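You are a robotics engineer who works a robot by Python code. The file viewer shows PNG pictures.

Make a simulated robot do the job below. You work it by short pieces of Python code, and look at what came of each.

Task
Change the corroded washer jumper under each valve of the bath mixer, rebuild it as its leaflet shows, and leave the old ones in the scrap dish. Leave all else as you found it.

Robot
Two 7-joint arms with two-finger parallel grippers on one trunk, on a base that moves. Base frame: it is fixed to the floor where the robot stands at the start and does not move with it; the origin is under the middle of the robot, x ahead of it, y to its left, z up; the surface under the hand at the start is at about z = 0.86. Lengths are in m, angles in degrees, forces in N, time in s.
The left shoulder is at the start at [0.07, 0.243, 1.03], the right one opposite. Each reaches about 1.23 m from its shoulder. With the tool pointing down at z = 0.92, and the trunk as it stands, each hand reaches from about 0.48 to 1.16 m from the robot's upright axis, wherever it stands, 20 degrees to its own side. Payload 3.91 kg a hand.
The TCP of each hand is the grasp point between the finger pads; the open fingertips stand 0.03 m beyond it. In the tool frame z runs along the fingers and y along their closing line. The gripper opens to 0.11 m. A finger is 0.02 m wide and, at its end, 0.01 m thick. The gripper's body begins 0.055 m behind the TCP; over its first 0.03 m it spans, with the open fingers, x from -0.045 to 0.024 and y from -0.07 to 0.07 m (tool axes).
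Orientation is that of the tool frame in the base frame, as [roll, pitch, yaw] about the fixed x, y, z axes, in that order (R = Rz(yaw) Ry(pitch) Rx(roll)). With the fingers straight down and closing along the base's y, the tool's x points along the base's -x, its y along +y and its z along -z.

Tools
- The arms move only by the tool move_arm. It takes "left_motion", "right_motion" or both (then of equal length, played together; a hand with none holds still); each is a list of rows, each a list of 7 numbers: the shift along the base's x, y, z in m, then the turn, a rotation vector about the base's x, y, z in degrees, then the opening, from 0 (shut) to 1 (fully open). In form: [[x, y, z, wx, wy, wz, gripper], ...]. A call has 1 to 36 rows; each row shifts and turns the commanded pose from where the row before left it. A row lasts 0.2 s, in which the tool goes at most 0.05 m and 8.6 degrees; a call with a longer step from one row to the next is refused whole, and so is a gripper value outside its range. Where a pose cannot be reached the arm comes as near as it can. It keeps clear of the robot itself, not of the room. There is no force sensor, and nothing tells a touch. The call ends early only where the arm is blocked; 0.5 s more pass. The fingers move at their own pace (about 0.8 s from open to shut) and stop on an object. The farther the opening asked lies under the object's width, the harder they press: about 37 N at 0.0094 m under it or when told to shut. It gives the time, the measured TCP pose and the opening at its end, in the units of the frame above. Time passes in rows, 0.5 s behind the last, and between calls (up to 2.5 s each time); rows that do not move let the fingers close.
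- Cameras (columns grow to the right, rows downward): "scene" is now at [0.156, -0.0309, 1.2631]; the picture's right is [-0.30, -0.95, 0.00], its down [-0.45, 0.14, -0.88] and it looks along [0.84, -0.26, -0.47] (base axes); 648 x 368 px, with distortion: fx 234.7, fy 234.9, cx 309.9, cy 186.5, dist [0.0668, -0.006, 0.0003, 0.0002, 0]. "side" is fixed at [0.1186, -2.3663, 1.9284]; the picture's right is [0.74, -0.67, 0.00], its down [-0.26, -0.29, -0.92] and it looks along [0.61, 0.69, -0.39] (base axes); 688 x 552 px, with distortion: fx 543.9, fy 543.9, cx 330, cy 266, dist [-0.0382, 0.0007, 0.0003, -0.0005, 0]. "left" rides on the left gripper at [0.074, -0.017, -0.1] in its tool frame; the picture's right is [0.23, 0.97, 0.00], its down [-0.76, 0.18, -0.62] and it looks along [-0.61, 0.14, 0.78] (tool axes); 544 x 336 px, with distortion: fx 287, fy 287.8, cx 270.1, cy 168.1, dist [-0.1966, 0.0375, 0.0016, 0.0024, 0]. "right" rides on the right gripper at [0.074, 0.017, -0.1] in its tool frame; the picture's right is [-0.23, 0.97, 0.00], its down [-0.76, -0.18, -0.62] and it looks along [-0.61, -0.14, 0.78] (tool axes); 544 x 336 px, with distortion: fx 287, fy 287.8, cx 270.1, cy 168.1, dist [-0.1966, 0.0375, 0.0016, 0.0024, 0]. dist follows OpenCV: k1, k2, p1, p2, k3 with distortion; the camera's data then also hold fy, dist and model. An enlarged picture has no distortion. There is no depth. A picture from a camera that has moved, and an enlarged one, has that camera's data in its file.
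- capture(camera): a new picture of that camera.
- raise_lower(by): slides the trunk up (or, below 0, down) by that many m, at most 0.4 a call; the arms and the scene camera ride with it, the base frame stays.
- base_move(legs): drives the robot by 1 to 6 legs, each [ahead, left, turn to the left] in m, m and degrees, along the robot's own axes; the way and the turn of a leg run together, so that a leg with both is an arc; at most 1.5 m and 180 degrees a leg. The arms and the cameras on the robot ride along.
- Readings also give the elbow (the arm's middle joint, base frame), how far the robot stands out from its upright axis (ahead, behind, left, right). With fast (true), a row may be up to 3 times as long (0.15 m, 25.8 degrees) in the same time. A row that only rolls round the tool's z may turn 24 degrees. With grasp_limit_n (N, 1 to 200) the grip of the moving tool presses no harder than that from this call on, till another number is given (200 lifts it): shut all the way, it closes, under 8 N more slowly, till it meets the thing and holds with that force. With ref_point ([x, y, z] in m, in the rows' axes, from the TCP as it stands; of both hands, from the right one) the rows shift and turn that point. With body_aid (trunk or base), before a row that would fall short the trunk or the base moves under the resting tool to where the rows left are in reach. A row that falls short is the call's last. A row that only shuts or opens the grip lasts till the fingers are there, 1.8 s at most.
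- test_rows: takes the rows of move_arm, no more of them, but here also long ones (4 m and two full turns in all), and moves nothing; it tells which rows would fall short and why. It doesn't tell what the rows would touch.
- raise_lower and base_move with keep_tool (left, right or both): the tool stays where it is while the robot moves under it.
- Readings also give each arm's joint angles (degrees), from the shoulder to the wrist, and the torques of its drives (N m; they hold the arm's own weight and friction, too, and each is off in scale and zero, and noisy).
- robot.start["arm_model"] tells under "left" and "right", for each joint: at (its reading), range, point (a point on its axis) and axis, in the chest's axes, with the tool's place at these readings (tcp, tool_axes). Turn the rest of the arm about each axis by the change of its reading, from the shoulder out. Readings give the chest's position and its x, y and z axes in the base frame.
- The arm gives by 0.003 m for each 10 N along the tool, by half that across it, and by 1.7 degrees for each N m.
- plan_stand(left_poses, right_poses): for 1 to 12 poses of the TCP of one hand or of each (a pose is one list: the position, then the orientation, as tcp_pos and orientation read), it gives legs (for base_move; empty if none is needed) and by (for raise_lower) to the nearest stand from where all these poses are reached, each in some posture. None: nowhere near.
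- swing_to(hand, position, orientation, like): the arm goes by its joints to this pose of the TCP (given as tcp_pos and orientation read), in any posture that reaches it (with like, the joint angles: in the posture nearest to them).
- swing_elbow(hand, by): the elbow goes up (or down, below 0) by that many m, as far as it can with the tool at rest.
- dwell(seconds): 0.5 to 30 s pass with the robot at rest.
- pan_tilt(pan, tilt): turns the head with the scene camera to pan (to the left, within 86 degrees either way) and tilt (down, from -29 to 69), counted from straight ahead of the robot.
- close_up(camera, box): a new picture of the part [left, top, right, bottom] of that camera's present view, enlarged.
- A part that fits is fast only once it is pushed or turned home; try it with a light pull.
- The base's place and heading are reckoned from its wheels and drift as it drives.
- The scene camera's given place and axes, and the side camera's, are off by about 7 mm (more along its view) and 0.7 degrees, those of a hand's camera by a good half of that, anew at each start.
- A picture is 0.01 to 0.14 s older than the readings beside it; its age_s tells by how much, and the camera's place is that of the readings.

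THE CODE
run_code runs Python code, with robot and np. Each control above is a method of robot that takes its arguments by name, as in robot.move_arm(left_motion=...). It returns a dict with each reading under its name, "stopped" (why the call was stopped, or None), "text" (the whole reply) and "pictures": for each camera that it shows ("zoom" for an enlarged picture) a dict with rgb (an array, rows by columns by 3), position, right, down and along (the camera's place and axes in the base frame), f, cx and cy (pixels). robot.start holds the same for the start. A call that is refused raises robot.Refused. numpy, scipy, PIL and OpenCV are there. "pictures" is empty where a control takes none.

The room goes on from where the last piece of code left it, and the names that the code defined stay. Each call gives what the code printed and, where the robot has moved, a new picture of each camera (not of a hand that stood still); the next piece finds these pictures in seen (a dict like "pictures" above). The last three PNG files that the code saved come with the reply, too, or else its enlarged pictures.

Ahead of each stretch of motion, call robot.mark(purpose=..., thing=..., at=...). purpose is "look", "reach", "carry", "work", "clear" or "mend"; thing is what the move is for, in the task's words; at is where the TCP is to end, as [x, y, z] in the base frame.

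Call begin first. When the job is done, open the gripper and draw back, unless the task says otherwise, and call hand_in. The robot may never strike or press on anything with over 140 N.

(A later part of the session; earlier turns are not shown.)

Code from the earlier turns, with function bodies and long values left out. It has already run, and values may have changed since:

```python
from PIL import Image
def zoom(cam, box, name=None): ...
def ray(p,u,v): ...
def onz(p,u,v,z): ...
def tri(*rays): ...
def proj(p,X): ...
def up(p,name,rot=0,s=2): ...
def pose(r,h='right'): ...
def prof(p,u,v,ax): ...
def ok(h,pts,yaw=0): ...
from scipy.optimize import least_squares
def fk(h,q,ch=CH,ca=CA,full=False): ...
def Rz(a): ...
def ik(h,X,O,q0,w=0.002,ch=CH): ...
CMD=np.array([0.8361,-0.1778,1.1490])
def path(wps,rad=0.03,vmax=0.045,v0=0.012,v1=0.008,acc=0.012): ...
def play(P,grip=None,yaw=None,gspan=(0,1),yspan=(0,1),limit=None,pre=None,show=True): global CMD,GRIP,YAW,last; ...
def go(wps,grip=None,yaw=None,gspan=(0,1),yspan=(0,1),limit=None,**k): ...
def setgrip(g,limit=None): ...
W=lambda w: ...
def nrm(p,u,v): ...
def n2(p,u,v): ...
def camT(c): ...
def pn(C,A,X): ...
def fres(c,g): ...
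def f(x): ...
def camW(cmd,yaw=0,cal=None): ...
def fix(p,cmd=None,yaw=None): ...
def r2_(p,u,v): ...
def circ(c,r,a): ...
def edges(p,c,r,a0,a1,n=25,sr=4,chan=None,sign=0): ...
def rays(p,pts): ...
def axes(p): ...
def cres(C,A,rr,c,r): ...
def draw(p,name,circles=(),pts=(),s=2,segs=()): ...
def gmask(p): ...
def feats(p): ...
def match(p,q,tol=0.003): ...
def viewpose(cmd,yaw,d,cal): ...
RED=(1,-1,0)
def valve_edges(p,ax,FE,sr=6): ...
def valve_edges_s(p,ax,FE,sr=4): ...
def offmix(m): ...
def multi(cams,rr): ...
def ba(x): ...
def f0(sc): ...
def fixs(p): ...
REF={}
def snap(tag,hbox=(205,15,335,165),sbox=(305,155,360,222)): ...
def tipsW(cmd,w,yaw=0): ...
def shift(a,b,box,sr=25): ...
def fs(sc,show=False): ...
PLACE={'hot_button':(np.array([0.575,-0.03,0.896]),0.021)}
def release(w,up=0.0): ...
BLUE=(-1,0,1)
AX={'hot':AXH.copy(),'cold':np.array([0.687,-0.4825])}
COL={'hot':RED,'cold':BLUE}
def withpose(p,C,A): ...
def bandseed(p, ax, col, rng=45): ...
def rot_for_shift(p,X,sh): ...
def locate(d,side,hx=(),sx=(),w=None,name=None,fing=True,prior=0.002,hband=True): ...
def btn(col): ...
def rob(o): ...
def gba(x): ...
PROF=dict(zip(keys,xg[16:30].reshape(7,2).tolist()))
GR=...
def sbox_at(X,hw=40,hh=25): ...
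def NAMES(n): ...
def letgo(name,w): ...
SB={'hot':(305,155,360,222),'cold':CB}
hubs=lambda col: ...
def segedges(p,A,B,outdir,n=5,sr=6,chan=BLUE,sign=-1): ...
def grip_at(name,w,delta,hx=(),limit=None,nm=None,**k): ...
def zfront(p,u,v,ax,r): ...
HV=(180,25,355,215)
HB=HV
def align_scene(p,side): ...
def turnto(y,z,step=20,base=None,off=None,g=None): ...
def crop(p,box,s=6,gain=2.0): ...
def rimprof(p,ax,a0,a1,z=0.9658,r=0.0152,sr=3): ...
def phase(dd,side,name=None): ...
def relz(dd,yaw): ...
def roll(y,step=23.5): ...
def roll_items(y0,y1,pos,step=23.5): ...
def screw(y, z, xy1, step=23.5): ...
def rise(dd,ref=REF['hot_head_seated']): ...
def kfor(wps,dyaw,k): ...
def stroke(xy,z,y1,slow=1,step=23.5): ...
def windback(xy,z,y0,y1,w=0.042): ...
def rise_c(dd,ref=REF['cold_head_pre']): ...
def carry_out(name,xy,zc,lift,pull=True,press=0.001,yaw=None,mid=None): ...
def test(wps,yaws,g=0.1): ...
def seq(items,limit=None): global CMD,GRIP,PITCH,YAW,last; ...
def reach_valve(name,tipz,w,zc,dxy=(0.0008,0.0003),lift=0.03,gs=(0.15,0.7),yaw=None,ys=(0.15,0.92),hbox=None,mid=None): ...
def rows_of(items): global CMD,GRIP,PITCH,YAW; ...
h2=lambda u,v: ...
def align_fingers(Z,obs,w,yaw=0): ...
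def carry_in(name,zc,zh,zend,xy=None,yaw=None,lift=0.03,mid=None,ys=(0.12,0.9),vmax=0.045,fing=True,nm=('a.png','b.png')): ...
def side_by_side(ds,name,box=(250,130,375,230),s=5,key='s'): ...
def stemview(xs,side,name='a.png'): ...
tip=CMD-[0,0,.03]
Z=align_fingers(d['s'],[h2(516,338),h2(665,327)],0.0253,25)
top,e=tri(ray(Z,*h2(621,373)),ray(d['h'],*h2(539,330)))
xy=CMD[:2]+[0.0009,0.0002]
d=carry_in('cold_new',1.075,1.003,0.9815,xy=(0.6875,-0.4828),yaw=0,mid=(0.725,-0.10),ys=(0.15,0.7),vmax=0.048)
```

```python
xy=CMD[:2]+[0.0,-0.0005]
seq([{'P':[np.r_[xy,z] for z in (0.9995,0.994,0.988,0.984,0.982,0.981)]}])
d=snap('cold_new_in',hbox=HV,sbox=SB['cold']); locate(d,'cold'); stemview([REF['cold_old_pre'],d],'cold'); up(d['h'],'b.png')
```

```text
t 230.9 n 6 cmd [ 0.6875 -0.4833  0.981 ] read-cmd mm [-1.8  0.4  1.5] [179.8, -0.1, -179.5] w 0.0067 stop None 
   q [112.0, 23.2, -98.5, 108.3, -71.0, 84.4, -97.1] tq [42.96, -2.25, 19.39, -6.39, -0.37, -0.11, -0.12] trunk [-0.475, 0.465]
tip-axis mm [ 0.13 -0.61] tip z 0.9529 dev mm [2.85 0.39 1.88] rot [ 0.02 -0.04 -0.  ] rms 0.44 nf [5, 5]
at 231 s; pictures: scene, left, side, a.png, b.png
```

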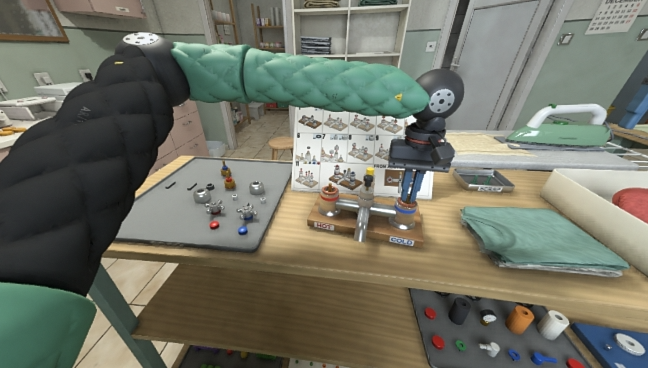

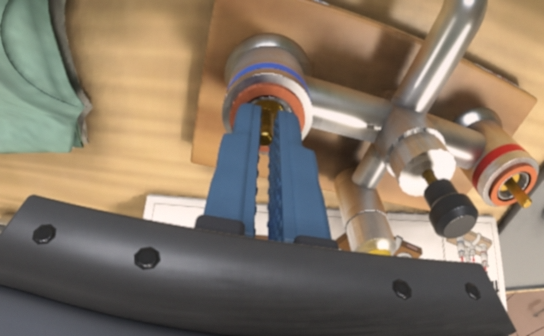

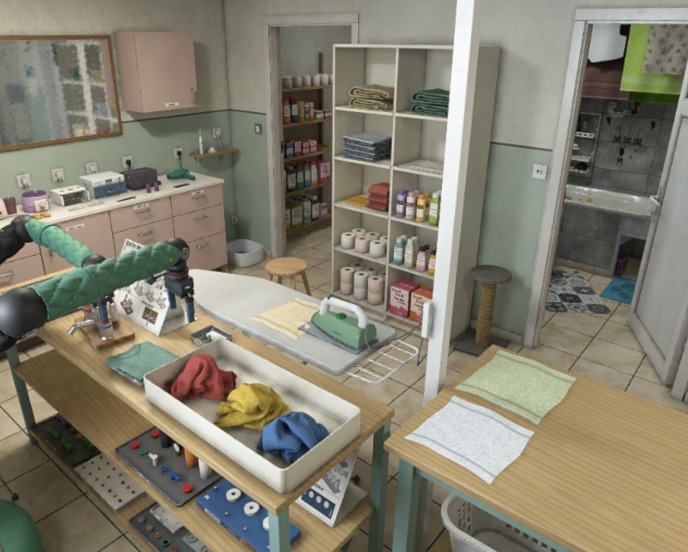

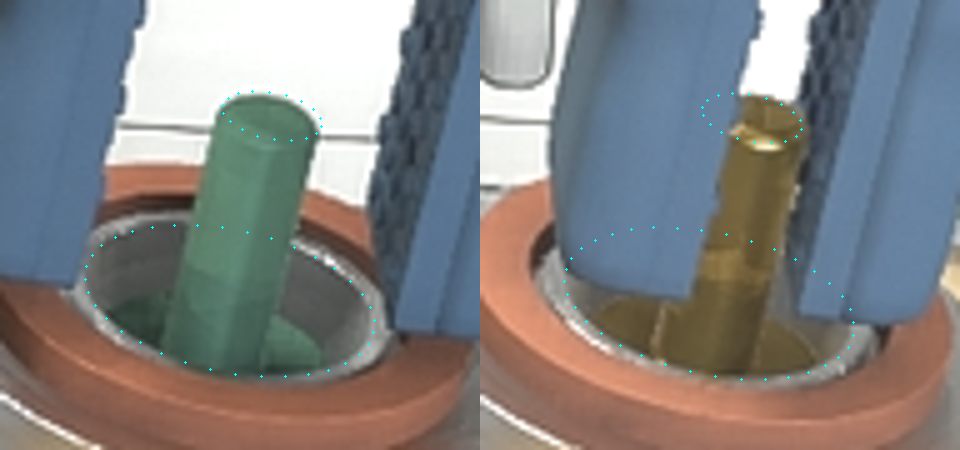

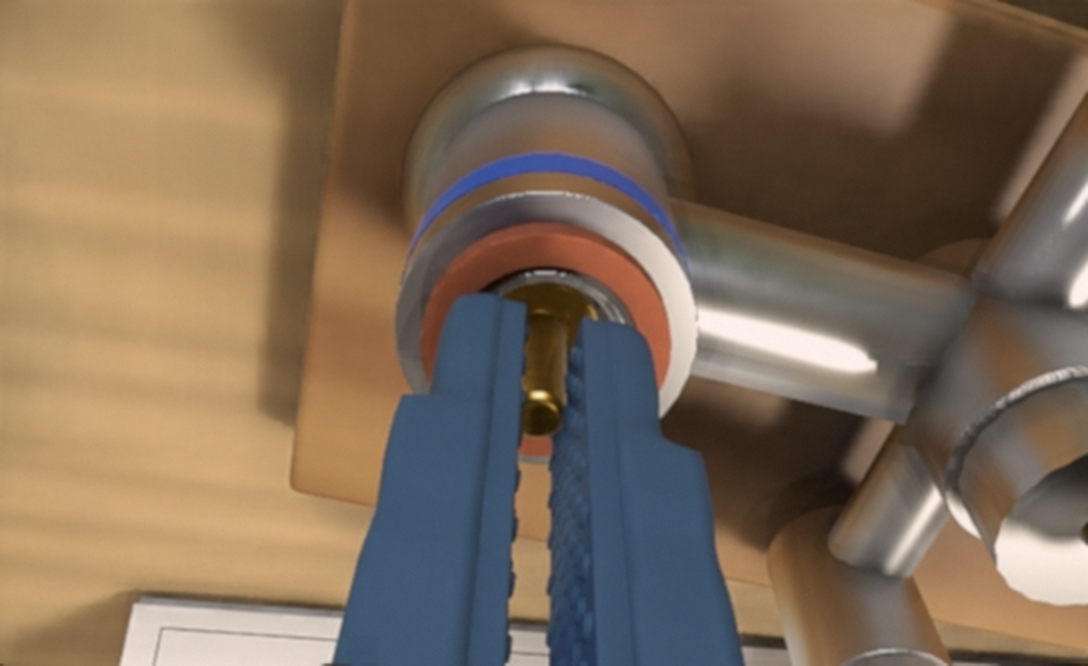

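```python
robot.mark(purpose='clear',thing=NAMES('cold_new'),at=list(CMD))
seq([{'g':W(0.026)}])
d=snap('cold_new_left',hbox=HV,sbox=SB['cold']); stemview([REF['cold_old_pre'],REF['cold_new_in'],d],'cold','c.png')
def trap(D,vmax,a0,a1,v0=None,v1=None):
    v0=a0 if v0 is None else v0; v1=a1 if v1 is None else v1; n=1
    while True:
        st=np.array([min(vmax,v0+a0*i,v1+a1*(n-1-i)) for i in range(n)])
        if st.sum()>=D: return np.cumsum(st)*D/st.sum()
        n+=1
def arc(tgt,zc,z0c,z1c,vmax=0.046,bow=0.0,v0=0.007,v1=0.004,c=None):
    # rises, crosses and sinks in one flowing arc: sideways motion only above z0c at the start, and over before z1c at the end
    c=CMD.copy() if c is None else np.array(c); tgt=np.array(tgt,float); D=np.linalg.norm(tgt[:2]-c[:2])
    zu=c[2]+trap(zc-c[2],0.034,0.010,0.010,v0=v0); zd=zc-trap(zc-tgt[2],0.030,0.009,0.008,v1=v1)
    i0=int(np.argmax(zu>=min(z0c,zc-1e-6)))+1; i1=int((zd>=z1c).sum())
    while True:
        s=trap(D,vmax,0.010,0.007,v1=0.004)/D; n=i0+len(s)+len(zd)-i1
        if n>=len(zu)+len(zd): break
        vmax*=0.95
    S=np.r_[np.zeros(i0),s,np.ones(len(zd)-i1)]; Z=np.r_[zu,np.full(n-len(zu)-len(zd),zc),zd]
    P=np.c_[c[0]+S*(tgt[0]-c[0])-bow*np.sin(np.pi*S),c[1]+S*(tgt[1]-c[1]),Z]
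    st=np.linalg.norm(np.diff(np.vstack([c,P]),axis=0),axis=1)
    if st.max()>0.0495: return arc(tgt,zc,z0c,z1c,vmax*0.96,bow,v0,v1,c)
    return P,(i0/n,(i0+len(s))/n)
tgt=PLACE['hot_head'][0]; print(PLACE['hot_head'],GR['hot_head'],GR['cold_head'])
P,sp=arc(tgt+[0,0,0.0005],1.055,1.005,0.955); print(len(P),sp); print(P.round(3))
```

```text
t 231.5 n 1 cmd [ 0.6875 -0.4833  0.981 ] read-cmd mm [-0.3  1.6  0.4] [179.6, -0.4, -179.5] w 0.0256 stop None 
   q [112.0, 23.2, -98.5, 108.2, -71.0, 84.4, -97.2] tq [44.7, -1.48, 19.81, -5.63, -0.39, 0.07, 0.32] trunk [-0.475, 0.465]
(array([0.757 , 0.035 , 0.9049]), 0.0301, 90) {'off': array([0.    , 0.    , 0.0129])} {'off': array([0.    , 0.    , 0.0117])}
24 (0.125, 0.8333333333333334)
[[ 0.688 -0.483  0.987]
 [ 0.688 -0.483  1.003]
 [ 0.688 -0.483  1.028]
 [ 0.689 -0.474  1.046]
 [ 0.691 -0.455  1.055]
 [ 0.695 -0.427  1.055]
 [ 0.7   -0.389  1.055]
 [ 0.706 -0.346  1.055]
 [ 0.712 -0.303  1.055]
 [ 0.718 -0.259  1.055]
 [ 0.723 -0.216  1.055]
 [ 0.729 -0.173  1.055]
 [ 0.735 -0.13   1.055]
 [ 0.741 -0.086  1.055]
 [ 0.746 -0.05   1.055]
 [ 0.75  -0.02   1.047]
 [ 0.753  0.004  1.032]
 [ 0.755  0.021  1.01 ]
 [ 0.756  0.031  0.984]
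 [ 0.757  0.035  0.959]
 [ 0.757  0.035  0.936]
 [ 0.757  0.035  0.919]
 [ 0.757  0.035  0.909]
 [ 0.757  0.035  0.905]]
at 232 s; pictures: scene, left, side, c.png
```

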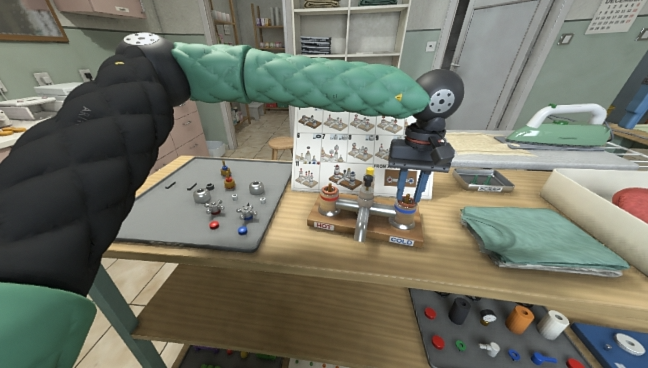

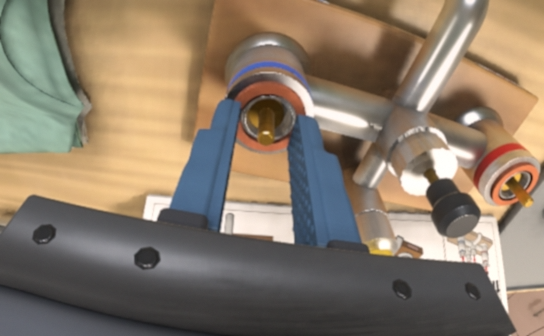

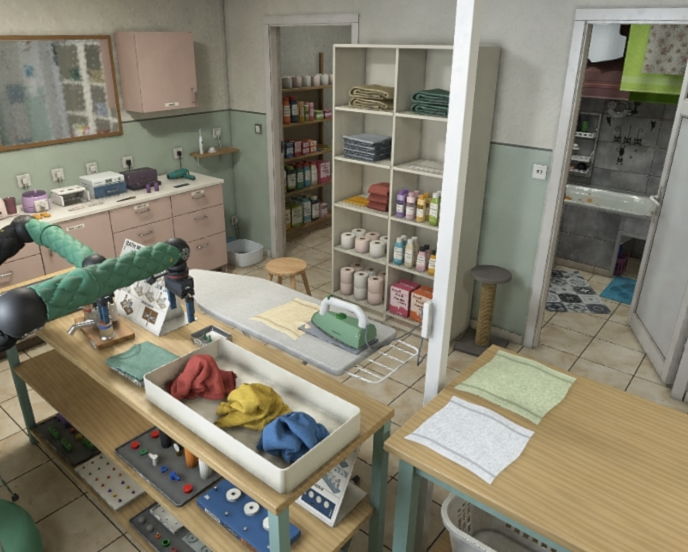

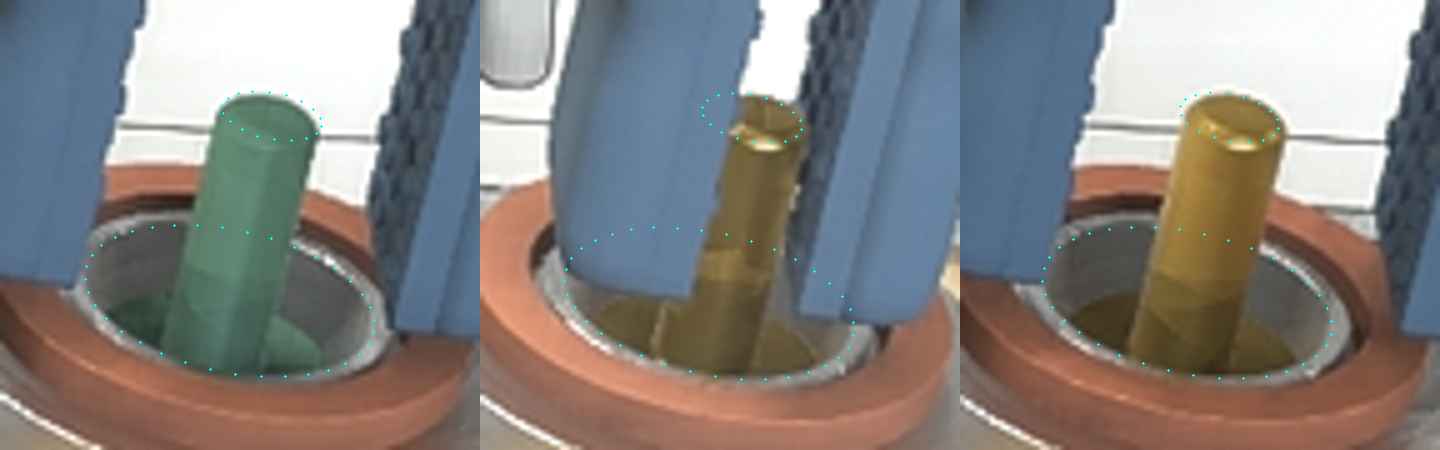

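```python
def reach_tray(name,w,zc,z0c,z1c,dxyz=(0,0,0.0005),yaw=0,gs=None,bow=0.0):
    tgt=PLACE[name][0]+dxyz
    robot.mark(purpose='reach',thing=NAMES(name),at=list(tgt))
    P,sp=arc(tgt,zc,z0c,z1c,bow=bow)
    seq([{'P':P,'g':W(w),'gs':gs or (sp[0]+0.1,sp[1]-0.1),'yaw':yaw,'ys':sp}])
    d=snap(name+'_re',hbox=HB,sbox=sbox_at(PLACE[name][0]-[0,0,.02]))
    Image.fromarray(np.hstack([REF[name+'_left']['h']['rgb'],d['h']['rgb']])).save('a.png'); up(d['s'],'b.png'); return d
d=reach_tray('hot_head',0.046,1.055,1.005,0.955,yaw=90)
```

```text
t 237.5 n 24 cmd [0.757  0.035  0.9054] read-cmd mm [-0.6  1.5  2. ] [179.9, -0.1, -89.7] w 0.0456 stop None 
   q [116.9, 66.2, -115.3, 106.3, -80.1, 86.3, -52.6] tq [34.41, -16.47, 20.46, -2.75, -0.16, 0.07, 0.1] trunk [-0.475, 0.465]
at 238 s; pictures: scene, left, side, a.png, b.png
```

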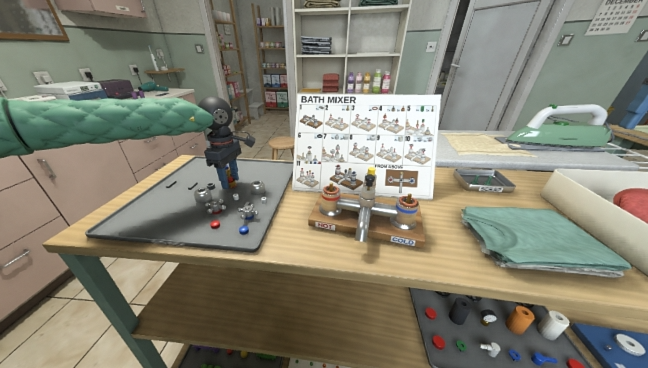

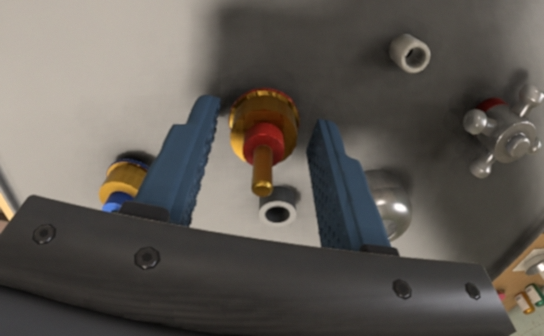

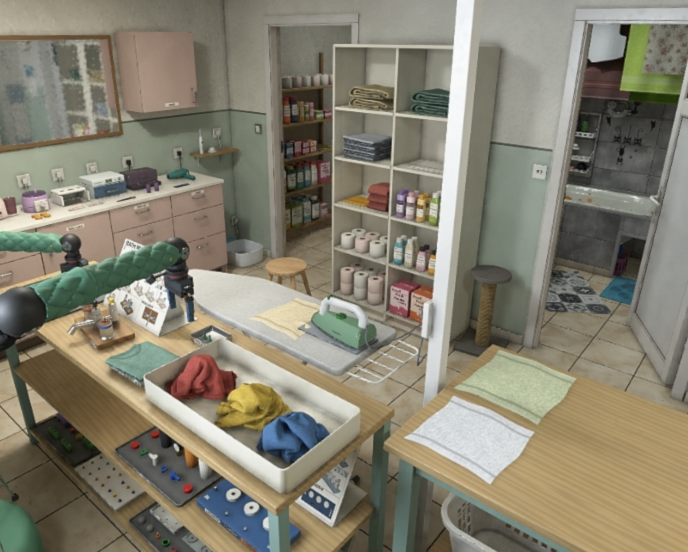

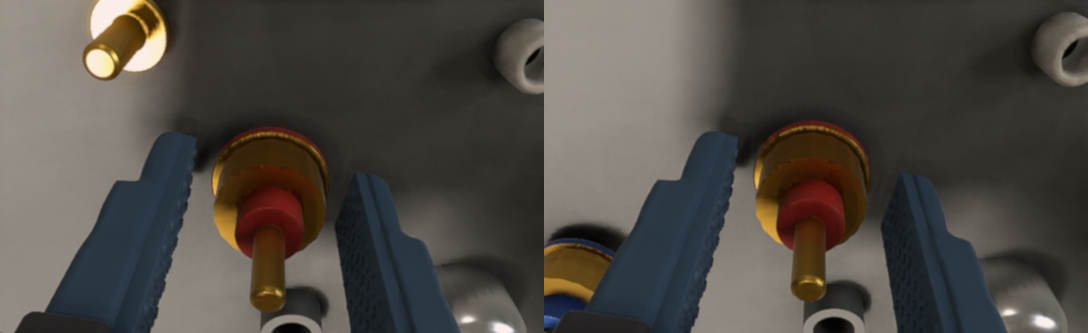

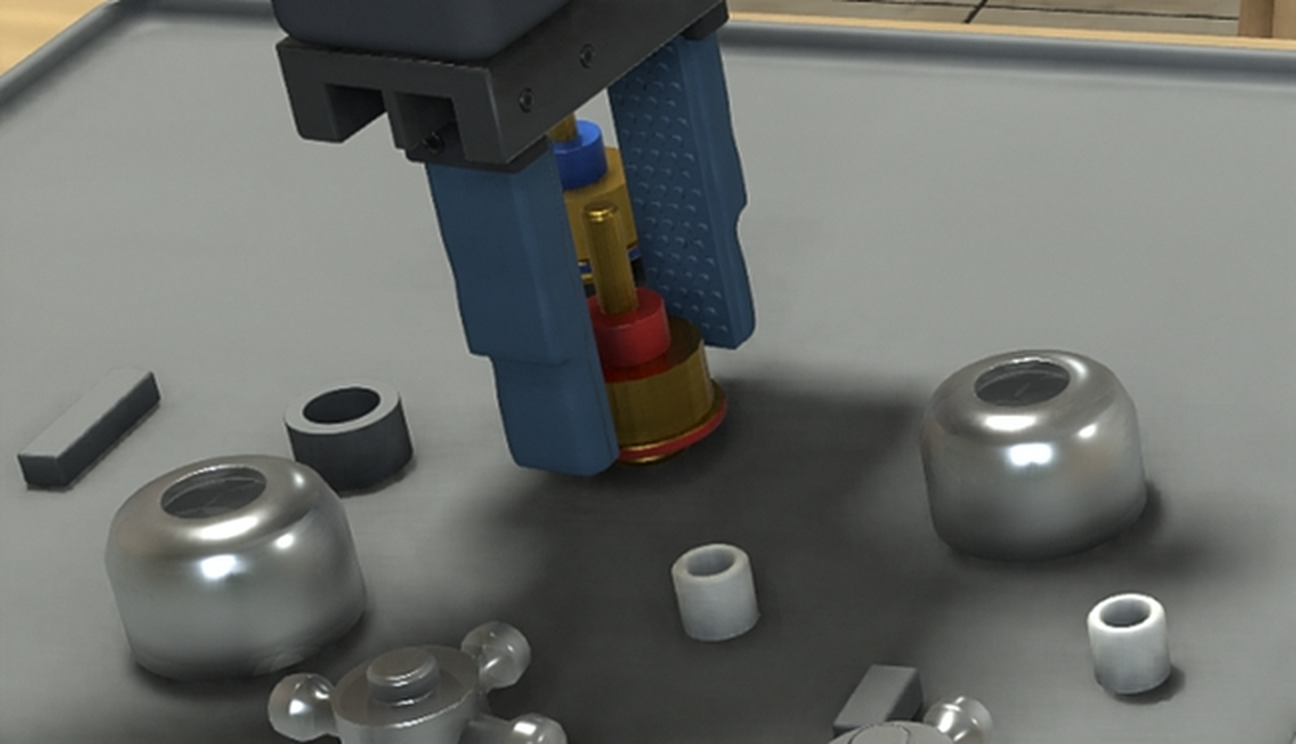

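```python
q=CMD+[0.0005,-0.0019,-0.0014]
seq([{'P':[q],'g':W(0.043)},{'P':[q],'g':W(0.040)},{'g':0}])
d=snap('hot_head_grip',hbox=HV,sbox=sbox_at(PLACE['hot_head'][0]-[0,0,.02]))
for k in ('hot_head_seated','hot_head_off','hot_head_down','cold_head_seated','cold_head_free','cold_head_down'):
    x=REF[k]; print(k,x['h']['rgb'].shape,x['h']['f'],x['h']['yaw'],x.get('tip'),x['w'],x['cmd'])
Image.fromarray(np.hstack([REF['hot_head_seated']['h']['rgb'],d['h']['rgb']])).resize((1632,500),Image.LANCZOS).save('a.png'); up(d['h'],'b.png')
print(PROF, RED, BLUE, COL)
```

```text
t 238.6 n 3 cmd [0.7575 0.0331 0.904 ] read-cmd mm [-1.4 -0.3  1.5] [179.7, -0.2, -89.9] w 0.0301 stop None 
   q [116.6, 65.9, -115.3, 106.3, -80.0, 86.1, -52.4] tq [34.48, -17.87, 19.65, -3.4, -0.3, 0.1, 0.06] trunk [-0.475, 0.465]
hot_head_seated (333, 544, 3) 470.9 0.0 [ 0.6919 -0.3019  0.9531] 0.0303 [ 0.6918 -0.302   0.983 ]
hot_head_off (333, 544, 3) 470.9 190.0 None 0.0301 [ 0.6912 -0.3014  1.0232]
hot_head_down (333, 544, 3) 470.9 90.0 None 0.0301 [0.757  0.035  0.9049]
cold_head_seated (333, 544, 3) 470.9 -30.0 [ 0.6907 -0.4822  0.9536] 0.0301 [ 0.6874 -0.4813  0.9838]
cold_head_free (333, 544, 3) 470.9 215.0 None 0.0303 [ 0.6876 -0.4816  0.9912]
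cold_head_down (333, 544, 3) 470.9 90.0 None 0.0296 [0.828  0.095  0.9042]
{'btop': [0.010583463058269913, 1.0141863245498315], 'bbot': [0.010252754915061961, 1.0030831096065276], 'hband': [0.012928903362145288, 0.9855179424899265], 'hbot': [0.013143242153488912, 0.9779032227303851], 'band1': [0.02288958170107353, 0.9357681746328507], 'band0': [0.023091507873081788, 0.928096607887591], 'flange': [0.029325109067001965, 0.8888069596771573]} (1, -1, 0) (-1, 0, 1) {'hot': (1, -1, 0), 'cold': (-1, 0, 1)}
at 239 s; pictures: scene, left, side, a.png, b.png
```

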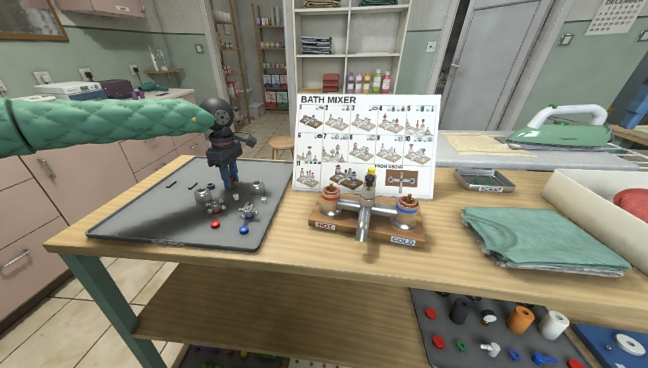

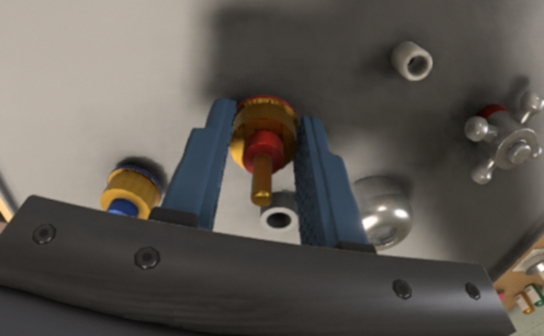

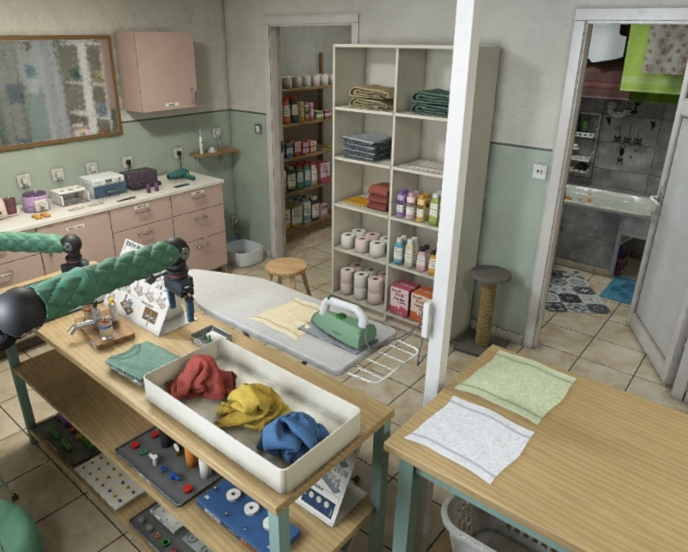

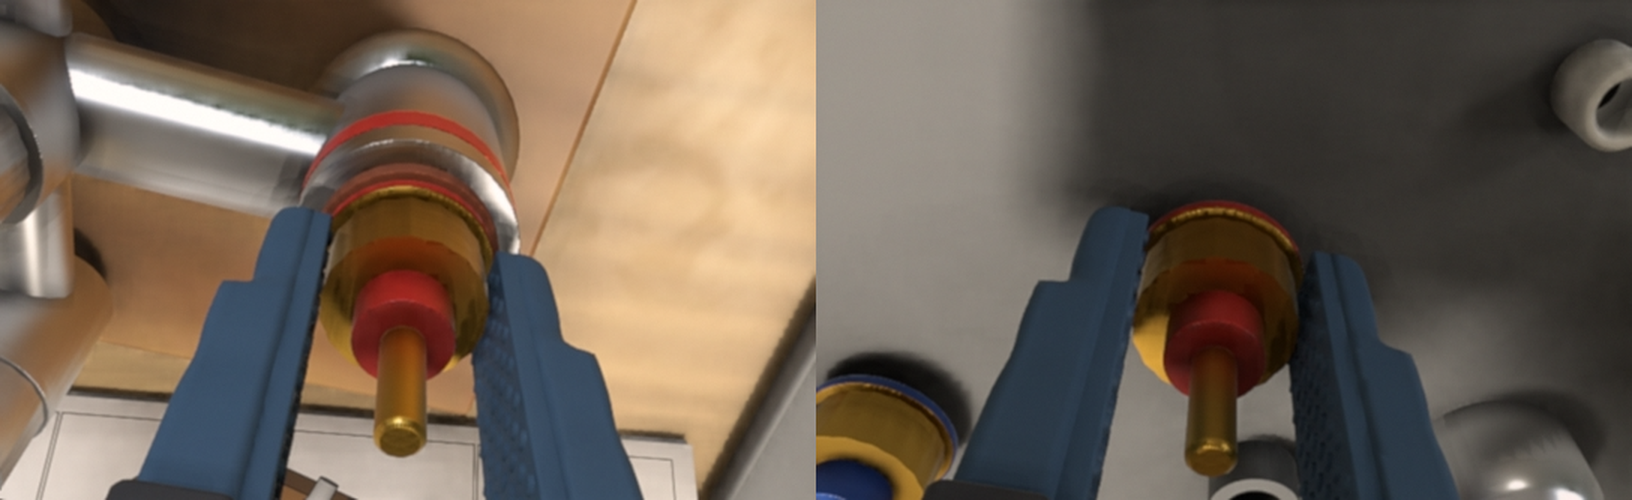

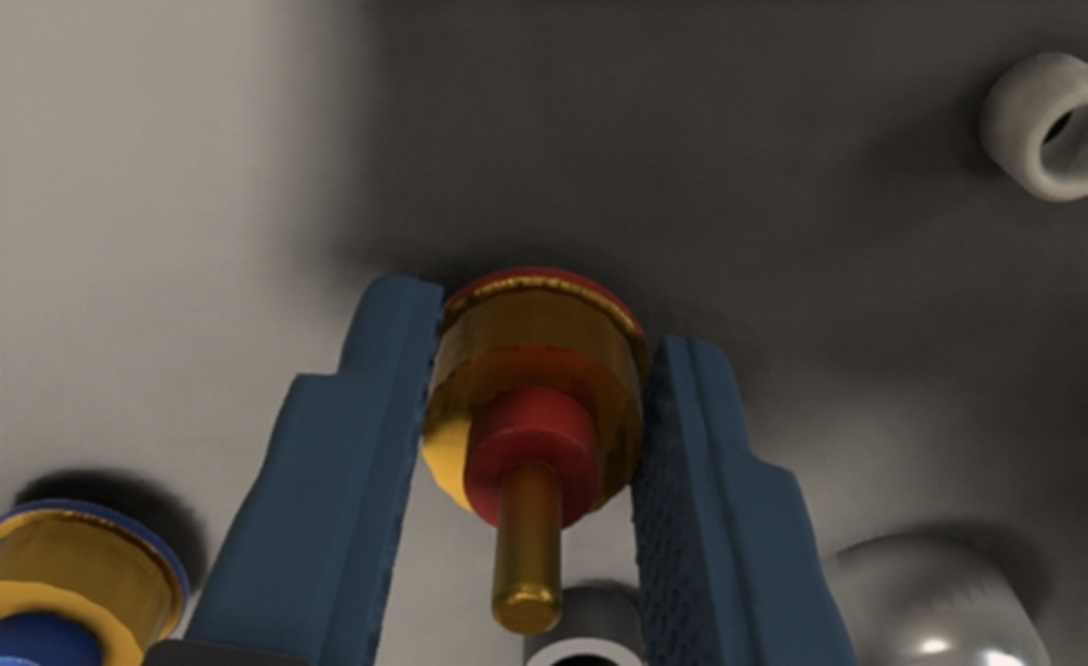

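```python
def toolpic(p):
    # picture with its pose in a frame at the fingertips (axes as base at yaw 0)
    C,A=camW([0,0,0.03],0); return withpose(p,C,A)
def fit_inhand(p,model,x0,name=None,zprior=0.002,srs=(7,4,2.5)):
    # model: (r,z over the part's bottom,a0,a1,chan,sign); x: axis x,y and bottom z from the fingertips
    T=toolpic(p); C,A=camW([0,0,0.03],0); x=np.array(x0,float)
    for sr in srs:
        E=[np.reshape(edges(T,(x[0],x[1],x[2]+z),r,a0,a1,14,sr,ch,sg),(-1,2)) for r,z,a0,a1,ch,sg in model]
        def f(v):
            o=np.concatenate([cres(C,A,rays(p,e),(v[0],v[1],v[2]+z),r)/0.0007 for e,(r,z,*_) in zip(E,model) if len(e)])
            return np.r_[np.sign(o)*np.sqrt(2*np.log1p(o**2/2)),(v[2]-x0[2])/zprior]
        s=least_squares(f,x,x_scale=.001); x=s.x
    print('in hand mm',(x*1e3).round(2),'rms %.2f'%np.sqrt(np.mean(s.fun**2)),[len(e) for e in E])
    if name: draw(T,name,[((x[0],x[1],x[2]+z),r) for r,z,*_ in model],E)
    return x
def spin(p,uv,z): return (onz(toolpic(p),*uv,z)*1e3).round(2)
a=REF['hot_head_seated']['h']; b=d['h']
sa=shift(a,b,(245,265,290,310),25); sg=shift(a,b,(232,178,306,250),25); sf=shift(a,b,(235,118,315,140),25); print(sa,sg,sf)
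T=toolpic(a); o0=np.array([AX['hot'][0]-0.6919,AX['hot'][1]+0.3019,0.9419-0.9531])
feat=lambda o:np.array([proj(T,o+[0,0,0.0577]),proj(T,o+[0,0,0.0325]),proj(T,o+[-0.0172,-0.003,0.009])])
print(feat(o0))
obs=feat(o0)+np.array([sa[0],sg[0],sf[0]])
for dz in (-0.002,-0.001,0,0.001,0.002):
    s=least_squares(lambda v:(feat(np.r_[v,o0[2]+dz])-obs).ravel()*[1,1,1,1,.3,1],o0[:2],x_scale=.001); print(dz,(s.x*1e3).round(2),s.fun.round(1))
up(d['s'],'a.png')
```

```text
(array([ 0.663 , 18.7374]), np.float32(0.63329315)) (array([-0.7894, 13.2862]), np.float32(0.8032834)) (array([-2.0695, 14.5538]), np.float32(0.6600153))
[[266.7878 292.141 ]
 [268.4988 224.2868]
 [273.1259 122.0099]]
-0.002 [5.39 1.06] [-0.7 -4.9  0.7  1.3  0.5  3.5]
-0.001 [4.67 0.91] [-0.7 -4.   0.7  1.4  0.5  2.6]
0 [3.95 0.76] [-0.7 -3.2  0.7  1.5  0.6  1.7]
0.001 [3.22 0.61] [-0.7 -2.3  0.7  1.5  0.6  0.8]
0.002 [2.5  0.47] [-0.7 -1.4  0.7  1.6  0.6 -0.1]
at 239 s; pictures: a.png
```

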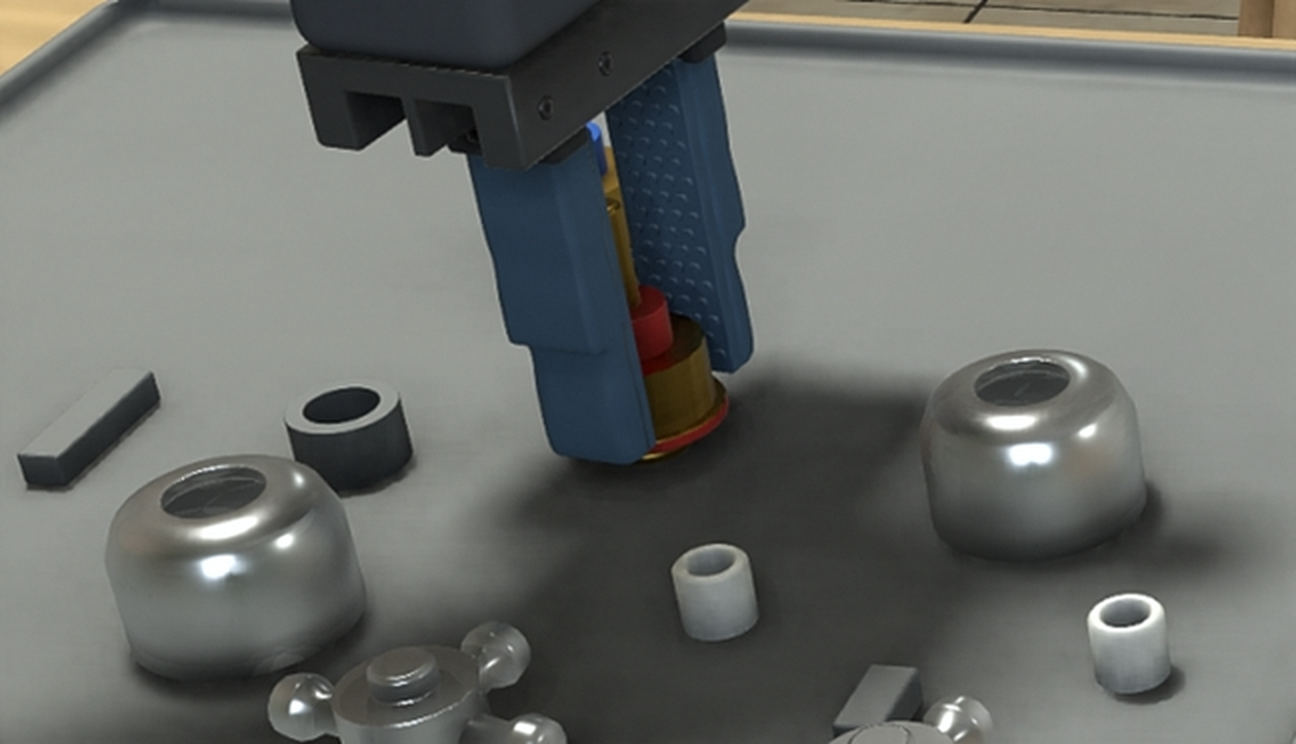

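```python
q=CMD+[0,0.0034,0.0]
robot.mark(purpose='mend',thing=NAMES('hot_head'),at=list(q))
seq([{'g':W(0.038)},{'P':[q,q]}])
d=snap('hot_head_re2b',hbox=HV,sbox=sbox_at(PLACE['hot_head'][0]-[0,0,.02])); up(d['h'],'a.png'); up(d['s'],'b.png')
```

```text
t 239.6 n 3 cmd [0.7575 0.0365 0.904 ] read-cmd mm [-1.8  0.7  1.2] [179.7, -0.3, -89.9] w 0.0382 stop None 
   q [116.5, 66.2, -115.2, 106.2, -80.1, 86.2, -52.7] tq [34.88, -17.71, 19.97, -3.68, -0.48, -0.1, 0.18] trunk [-0.475, 0.465]
at 240 s; pictures: scene, left, side, a.png, b.png
```

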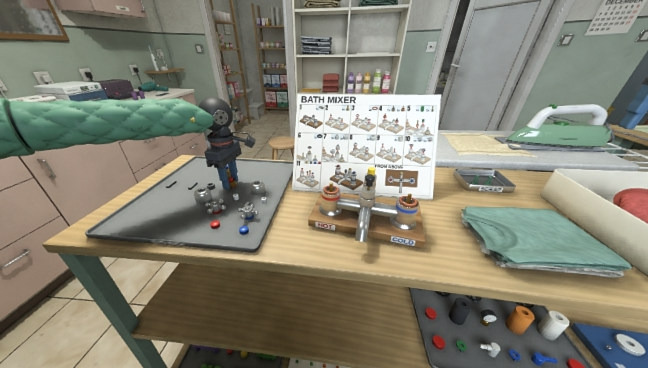

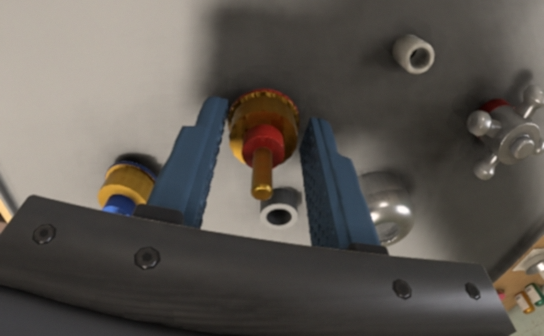

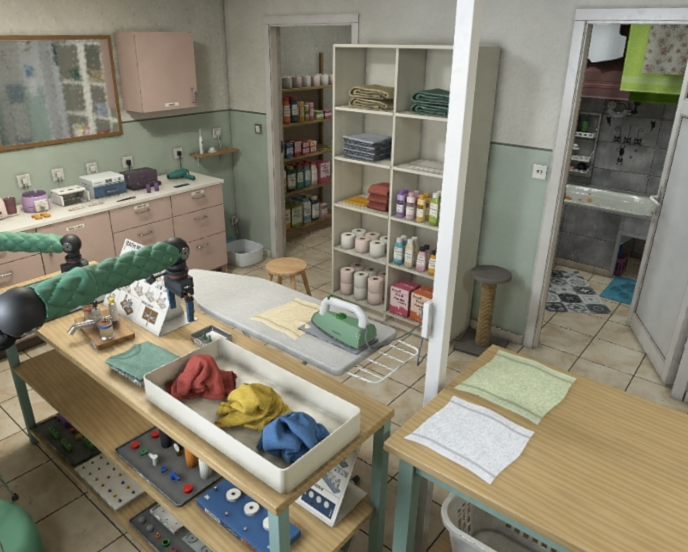

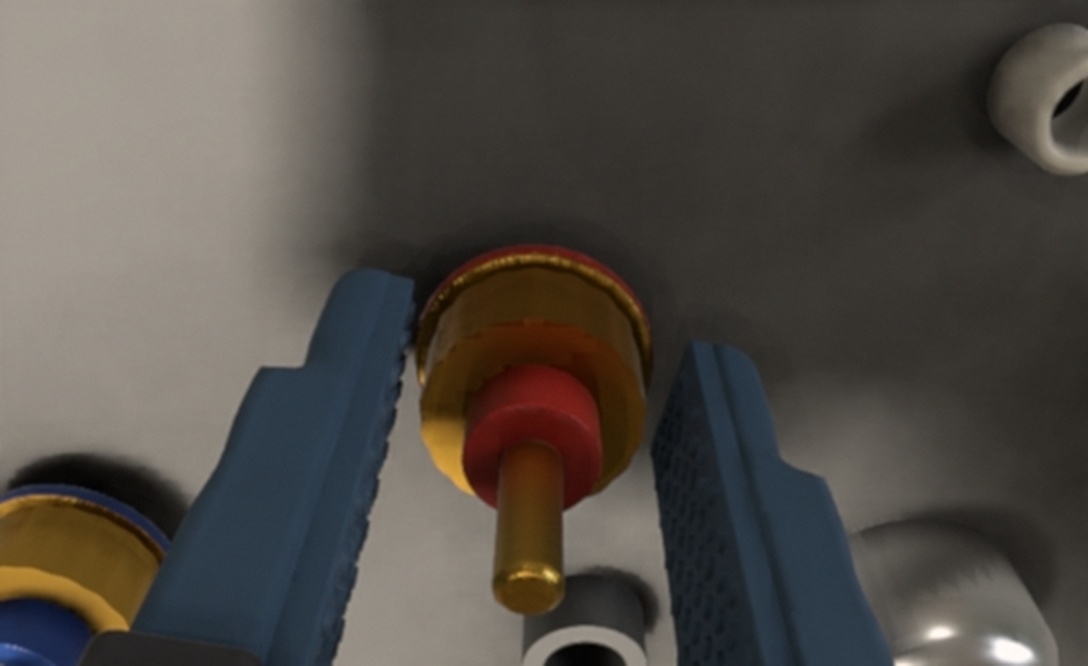

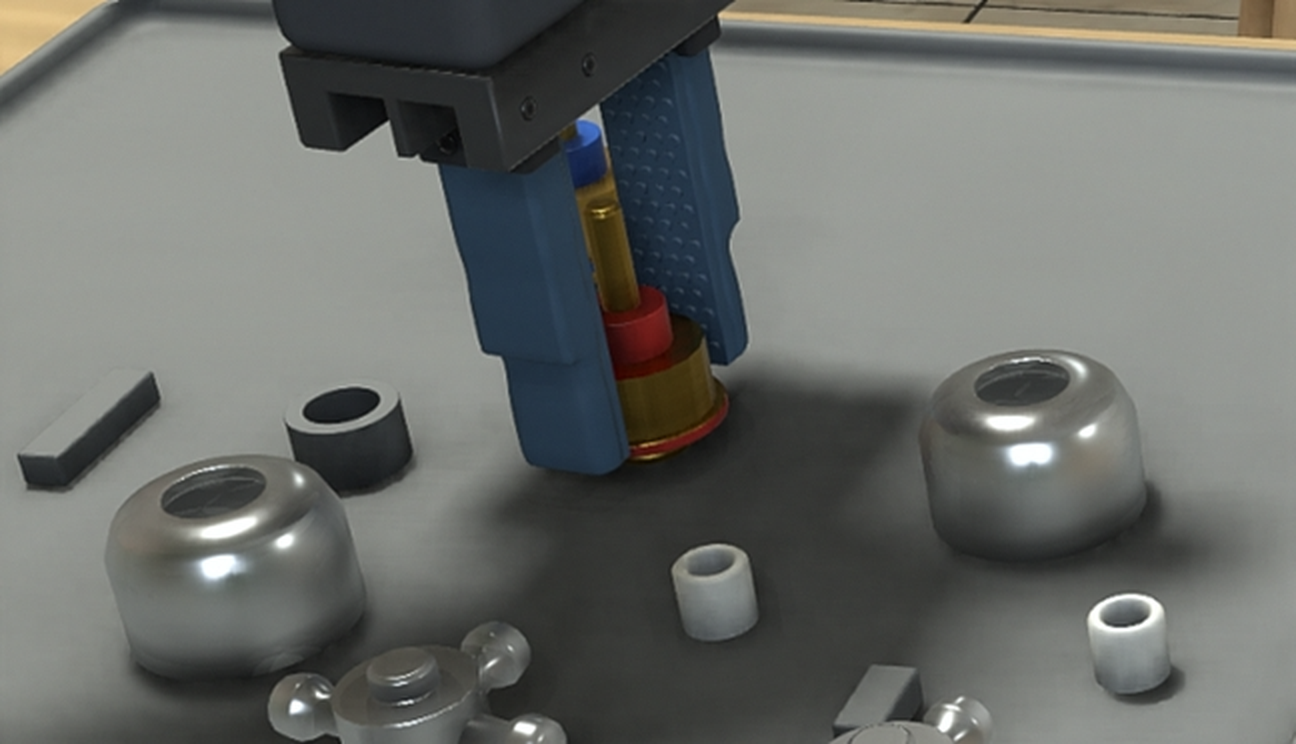

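```python
robot.mark(purpose='reach',thing=NAMES('hot_head'),at=list(CMD))
seq([{'g':0}])
d=snap('hot_head_grip',hbox=HV,sbox=sbox_at(PLACE['hot_head'][0]-[0,0,.02]))
HEADM=lambda col:[(0.0175,0.0066,140,250,col,-1),(0.009,0.0336,-60,75,col,-1),(0.009,0.0239,140,240,col,-1)]
RG=(1,-1.6,0.3)
for k in ('hot_head_seated','hot_head_off'):
    fit_inhand(REF[k]['h'],HEADM(RG),[0,0,-0.012],srs=(4,2.5))
fit_inhand(d['h'],HEADM(RG),[0,0,-0.012],'a.png',srs=(4,2.5))
Image.fromarray(np.hstack([crop(REF[k]['h'],(190,100,350,325),3,1.0) for k in ('hot_head_seated','hot_head_off','hot_head_grip')])).save('b.png')
up(REF['hot_head_off']['s'],'c.png')
```

```text
t 240.4 n 1 cmd [0.7575 0.0365 0.904 ] read-cmd mm [-2.   0.9  1.5] [-179.9, -0.1, -89.9] w 0.03 stop None 
   q [116.6, 66.3, -115.2, 106.4, -80.4, 86.0, -52.6] tq [36.1, -17.71, 18.7, -3.19, -0.34, -0.18, -0.18] trunk [-0.475, 0.465]
in hand mm [ -0.59  -0.19 -10.68] rms 1.55 [14, 9, 14]
in hand mm [  0.34  -0.24 -12.72] rms 1.54 [14, 11, 13]
in hand mm [ -0.45   0.07 -10.13] rms 1.49 [14, 9, 14]
at 240 s; pictures: scene, left, side, a.png, b.png, c.png
```

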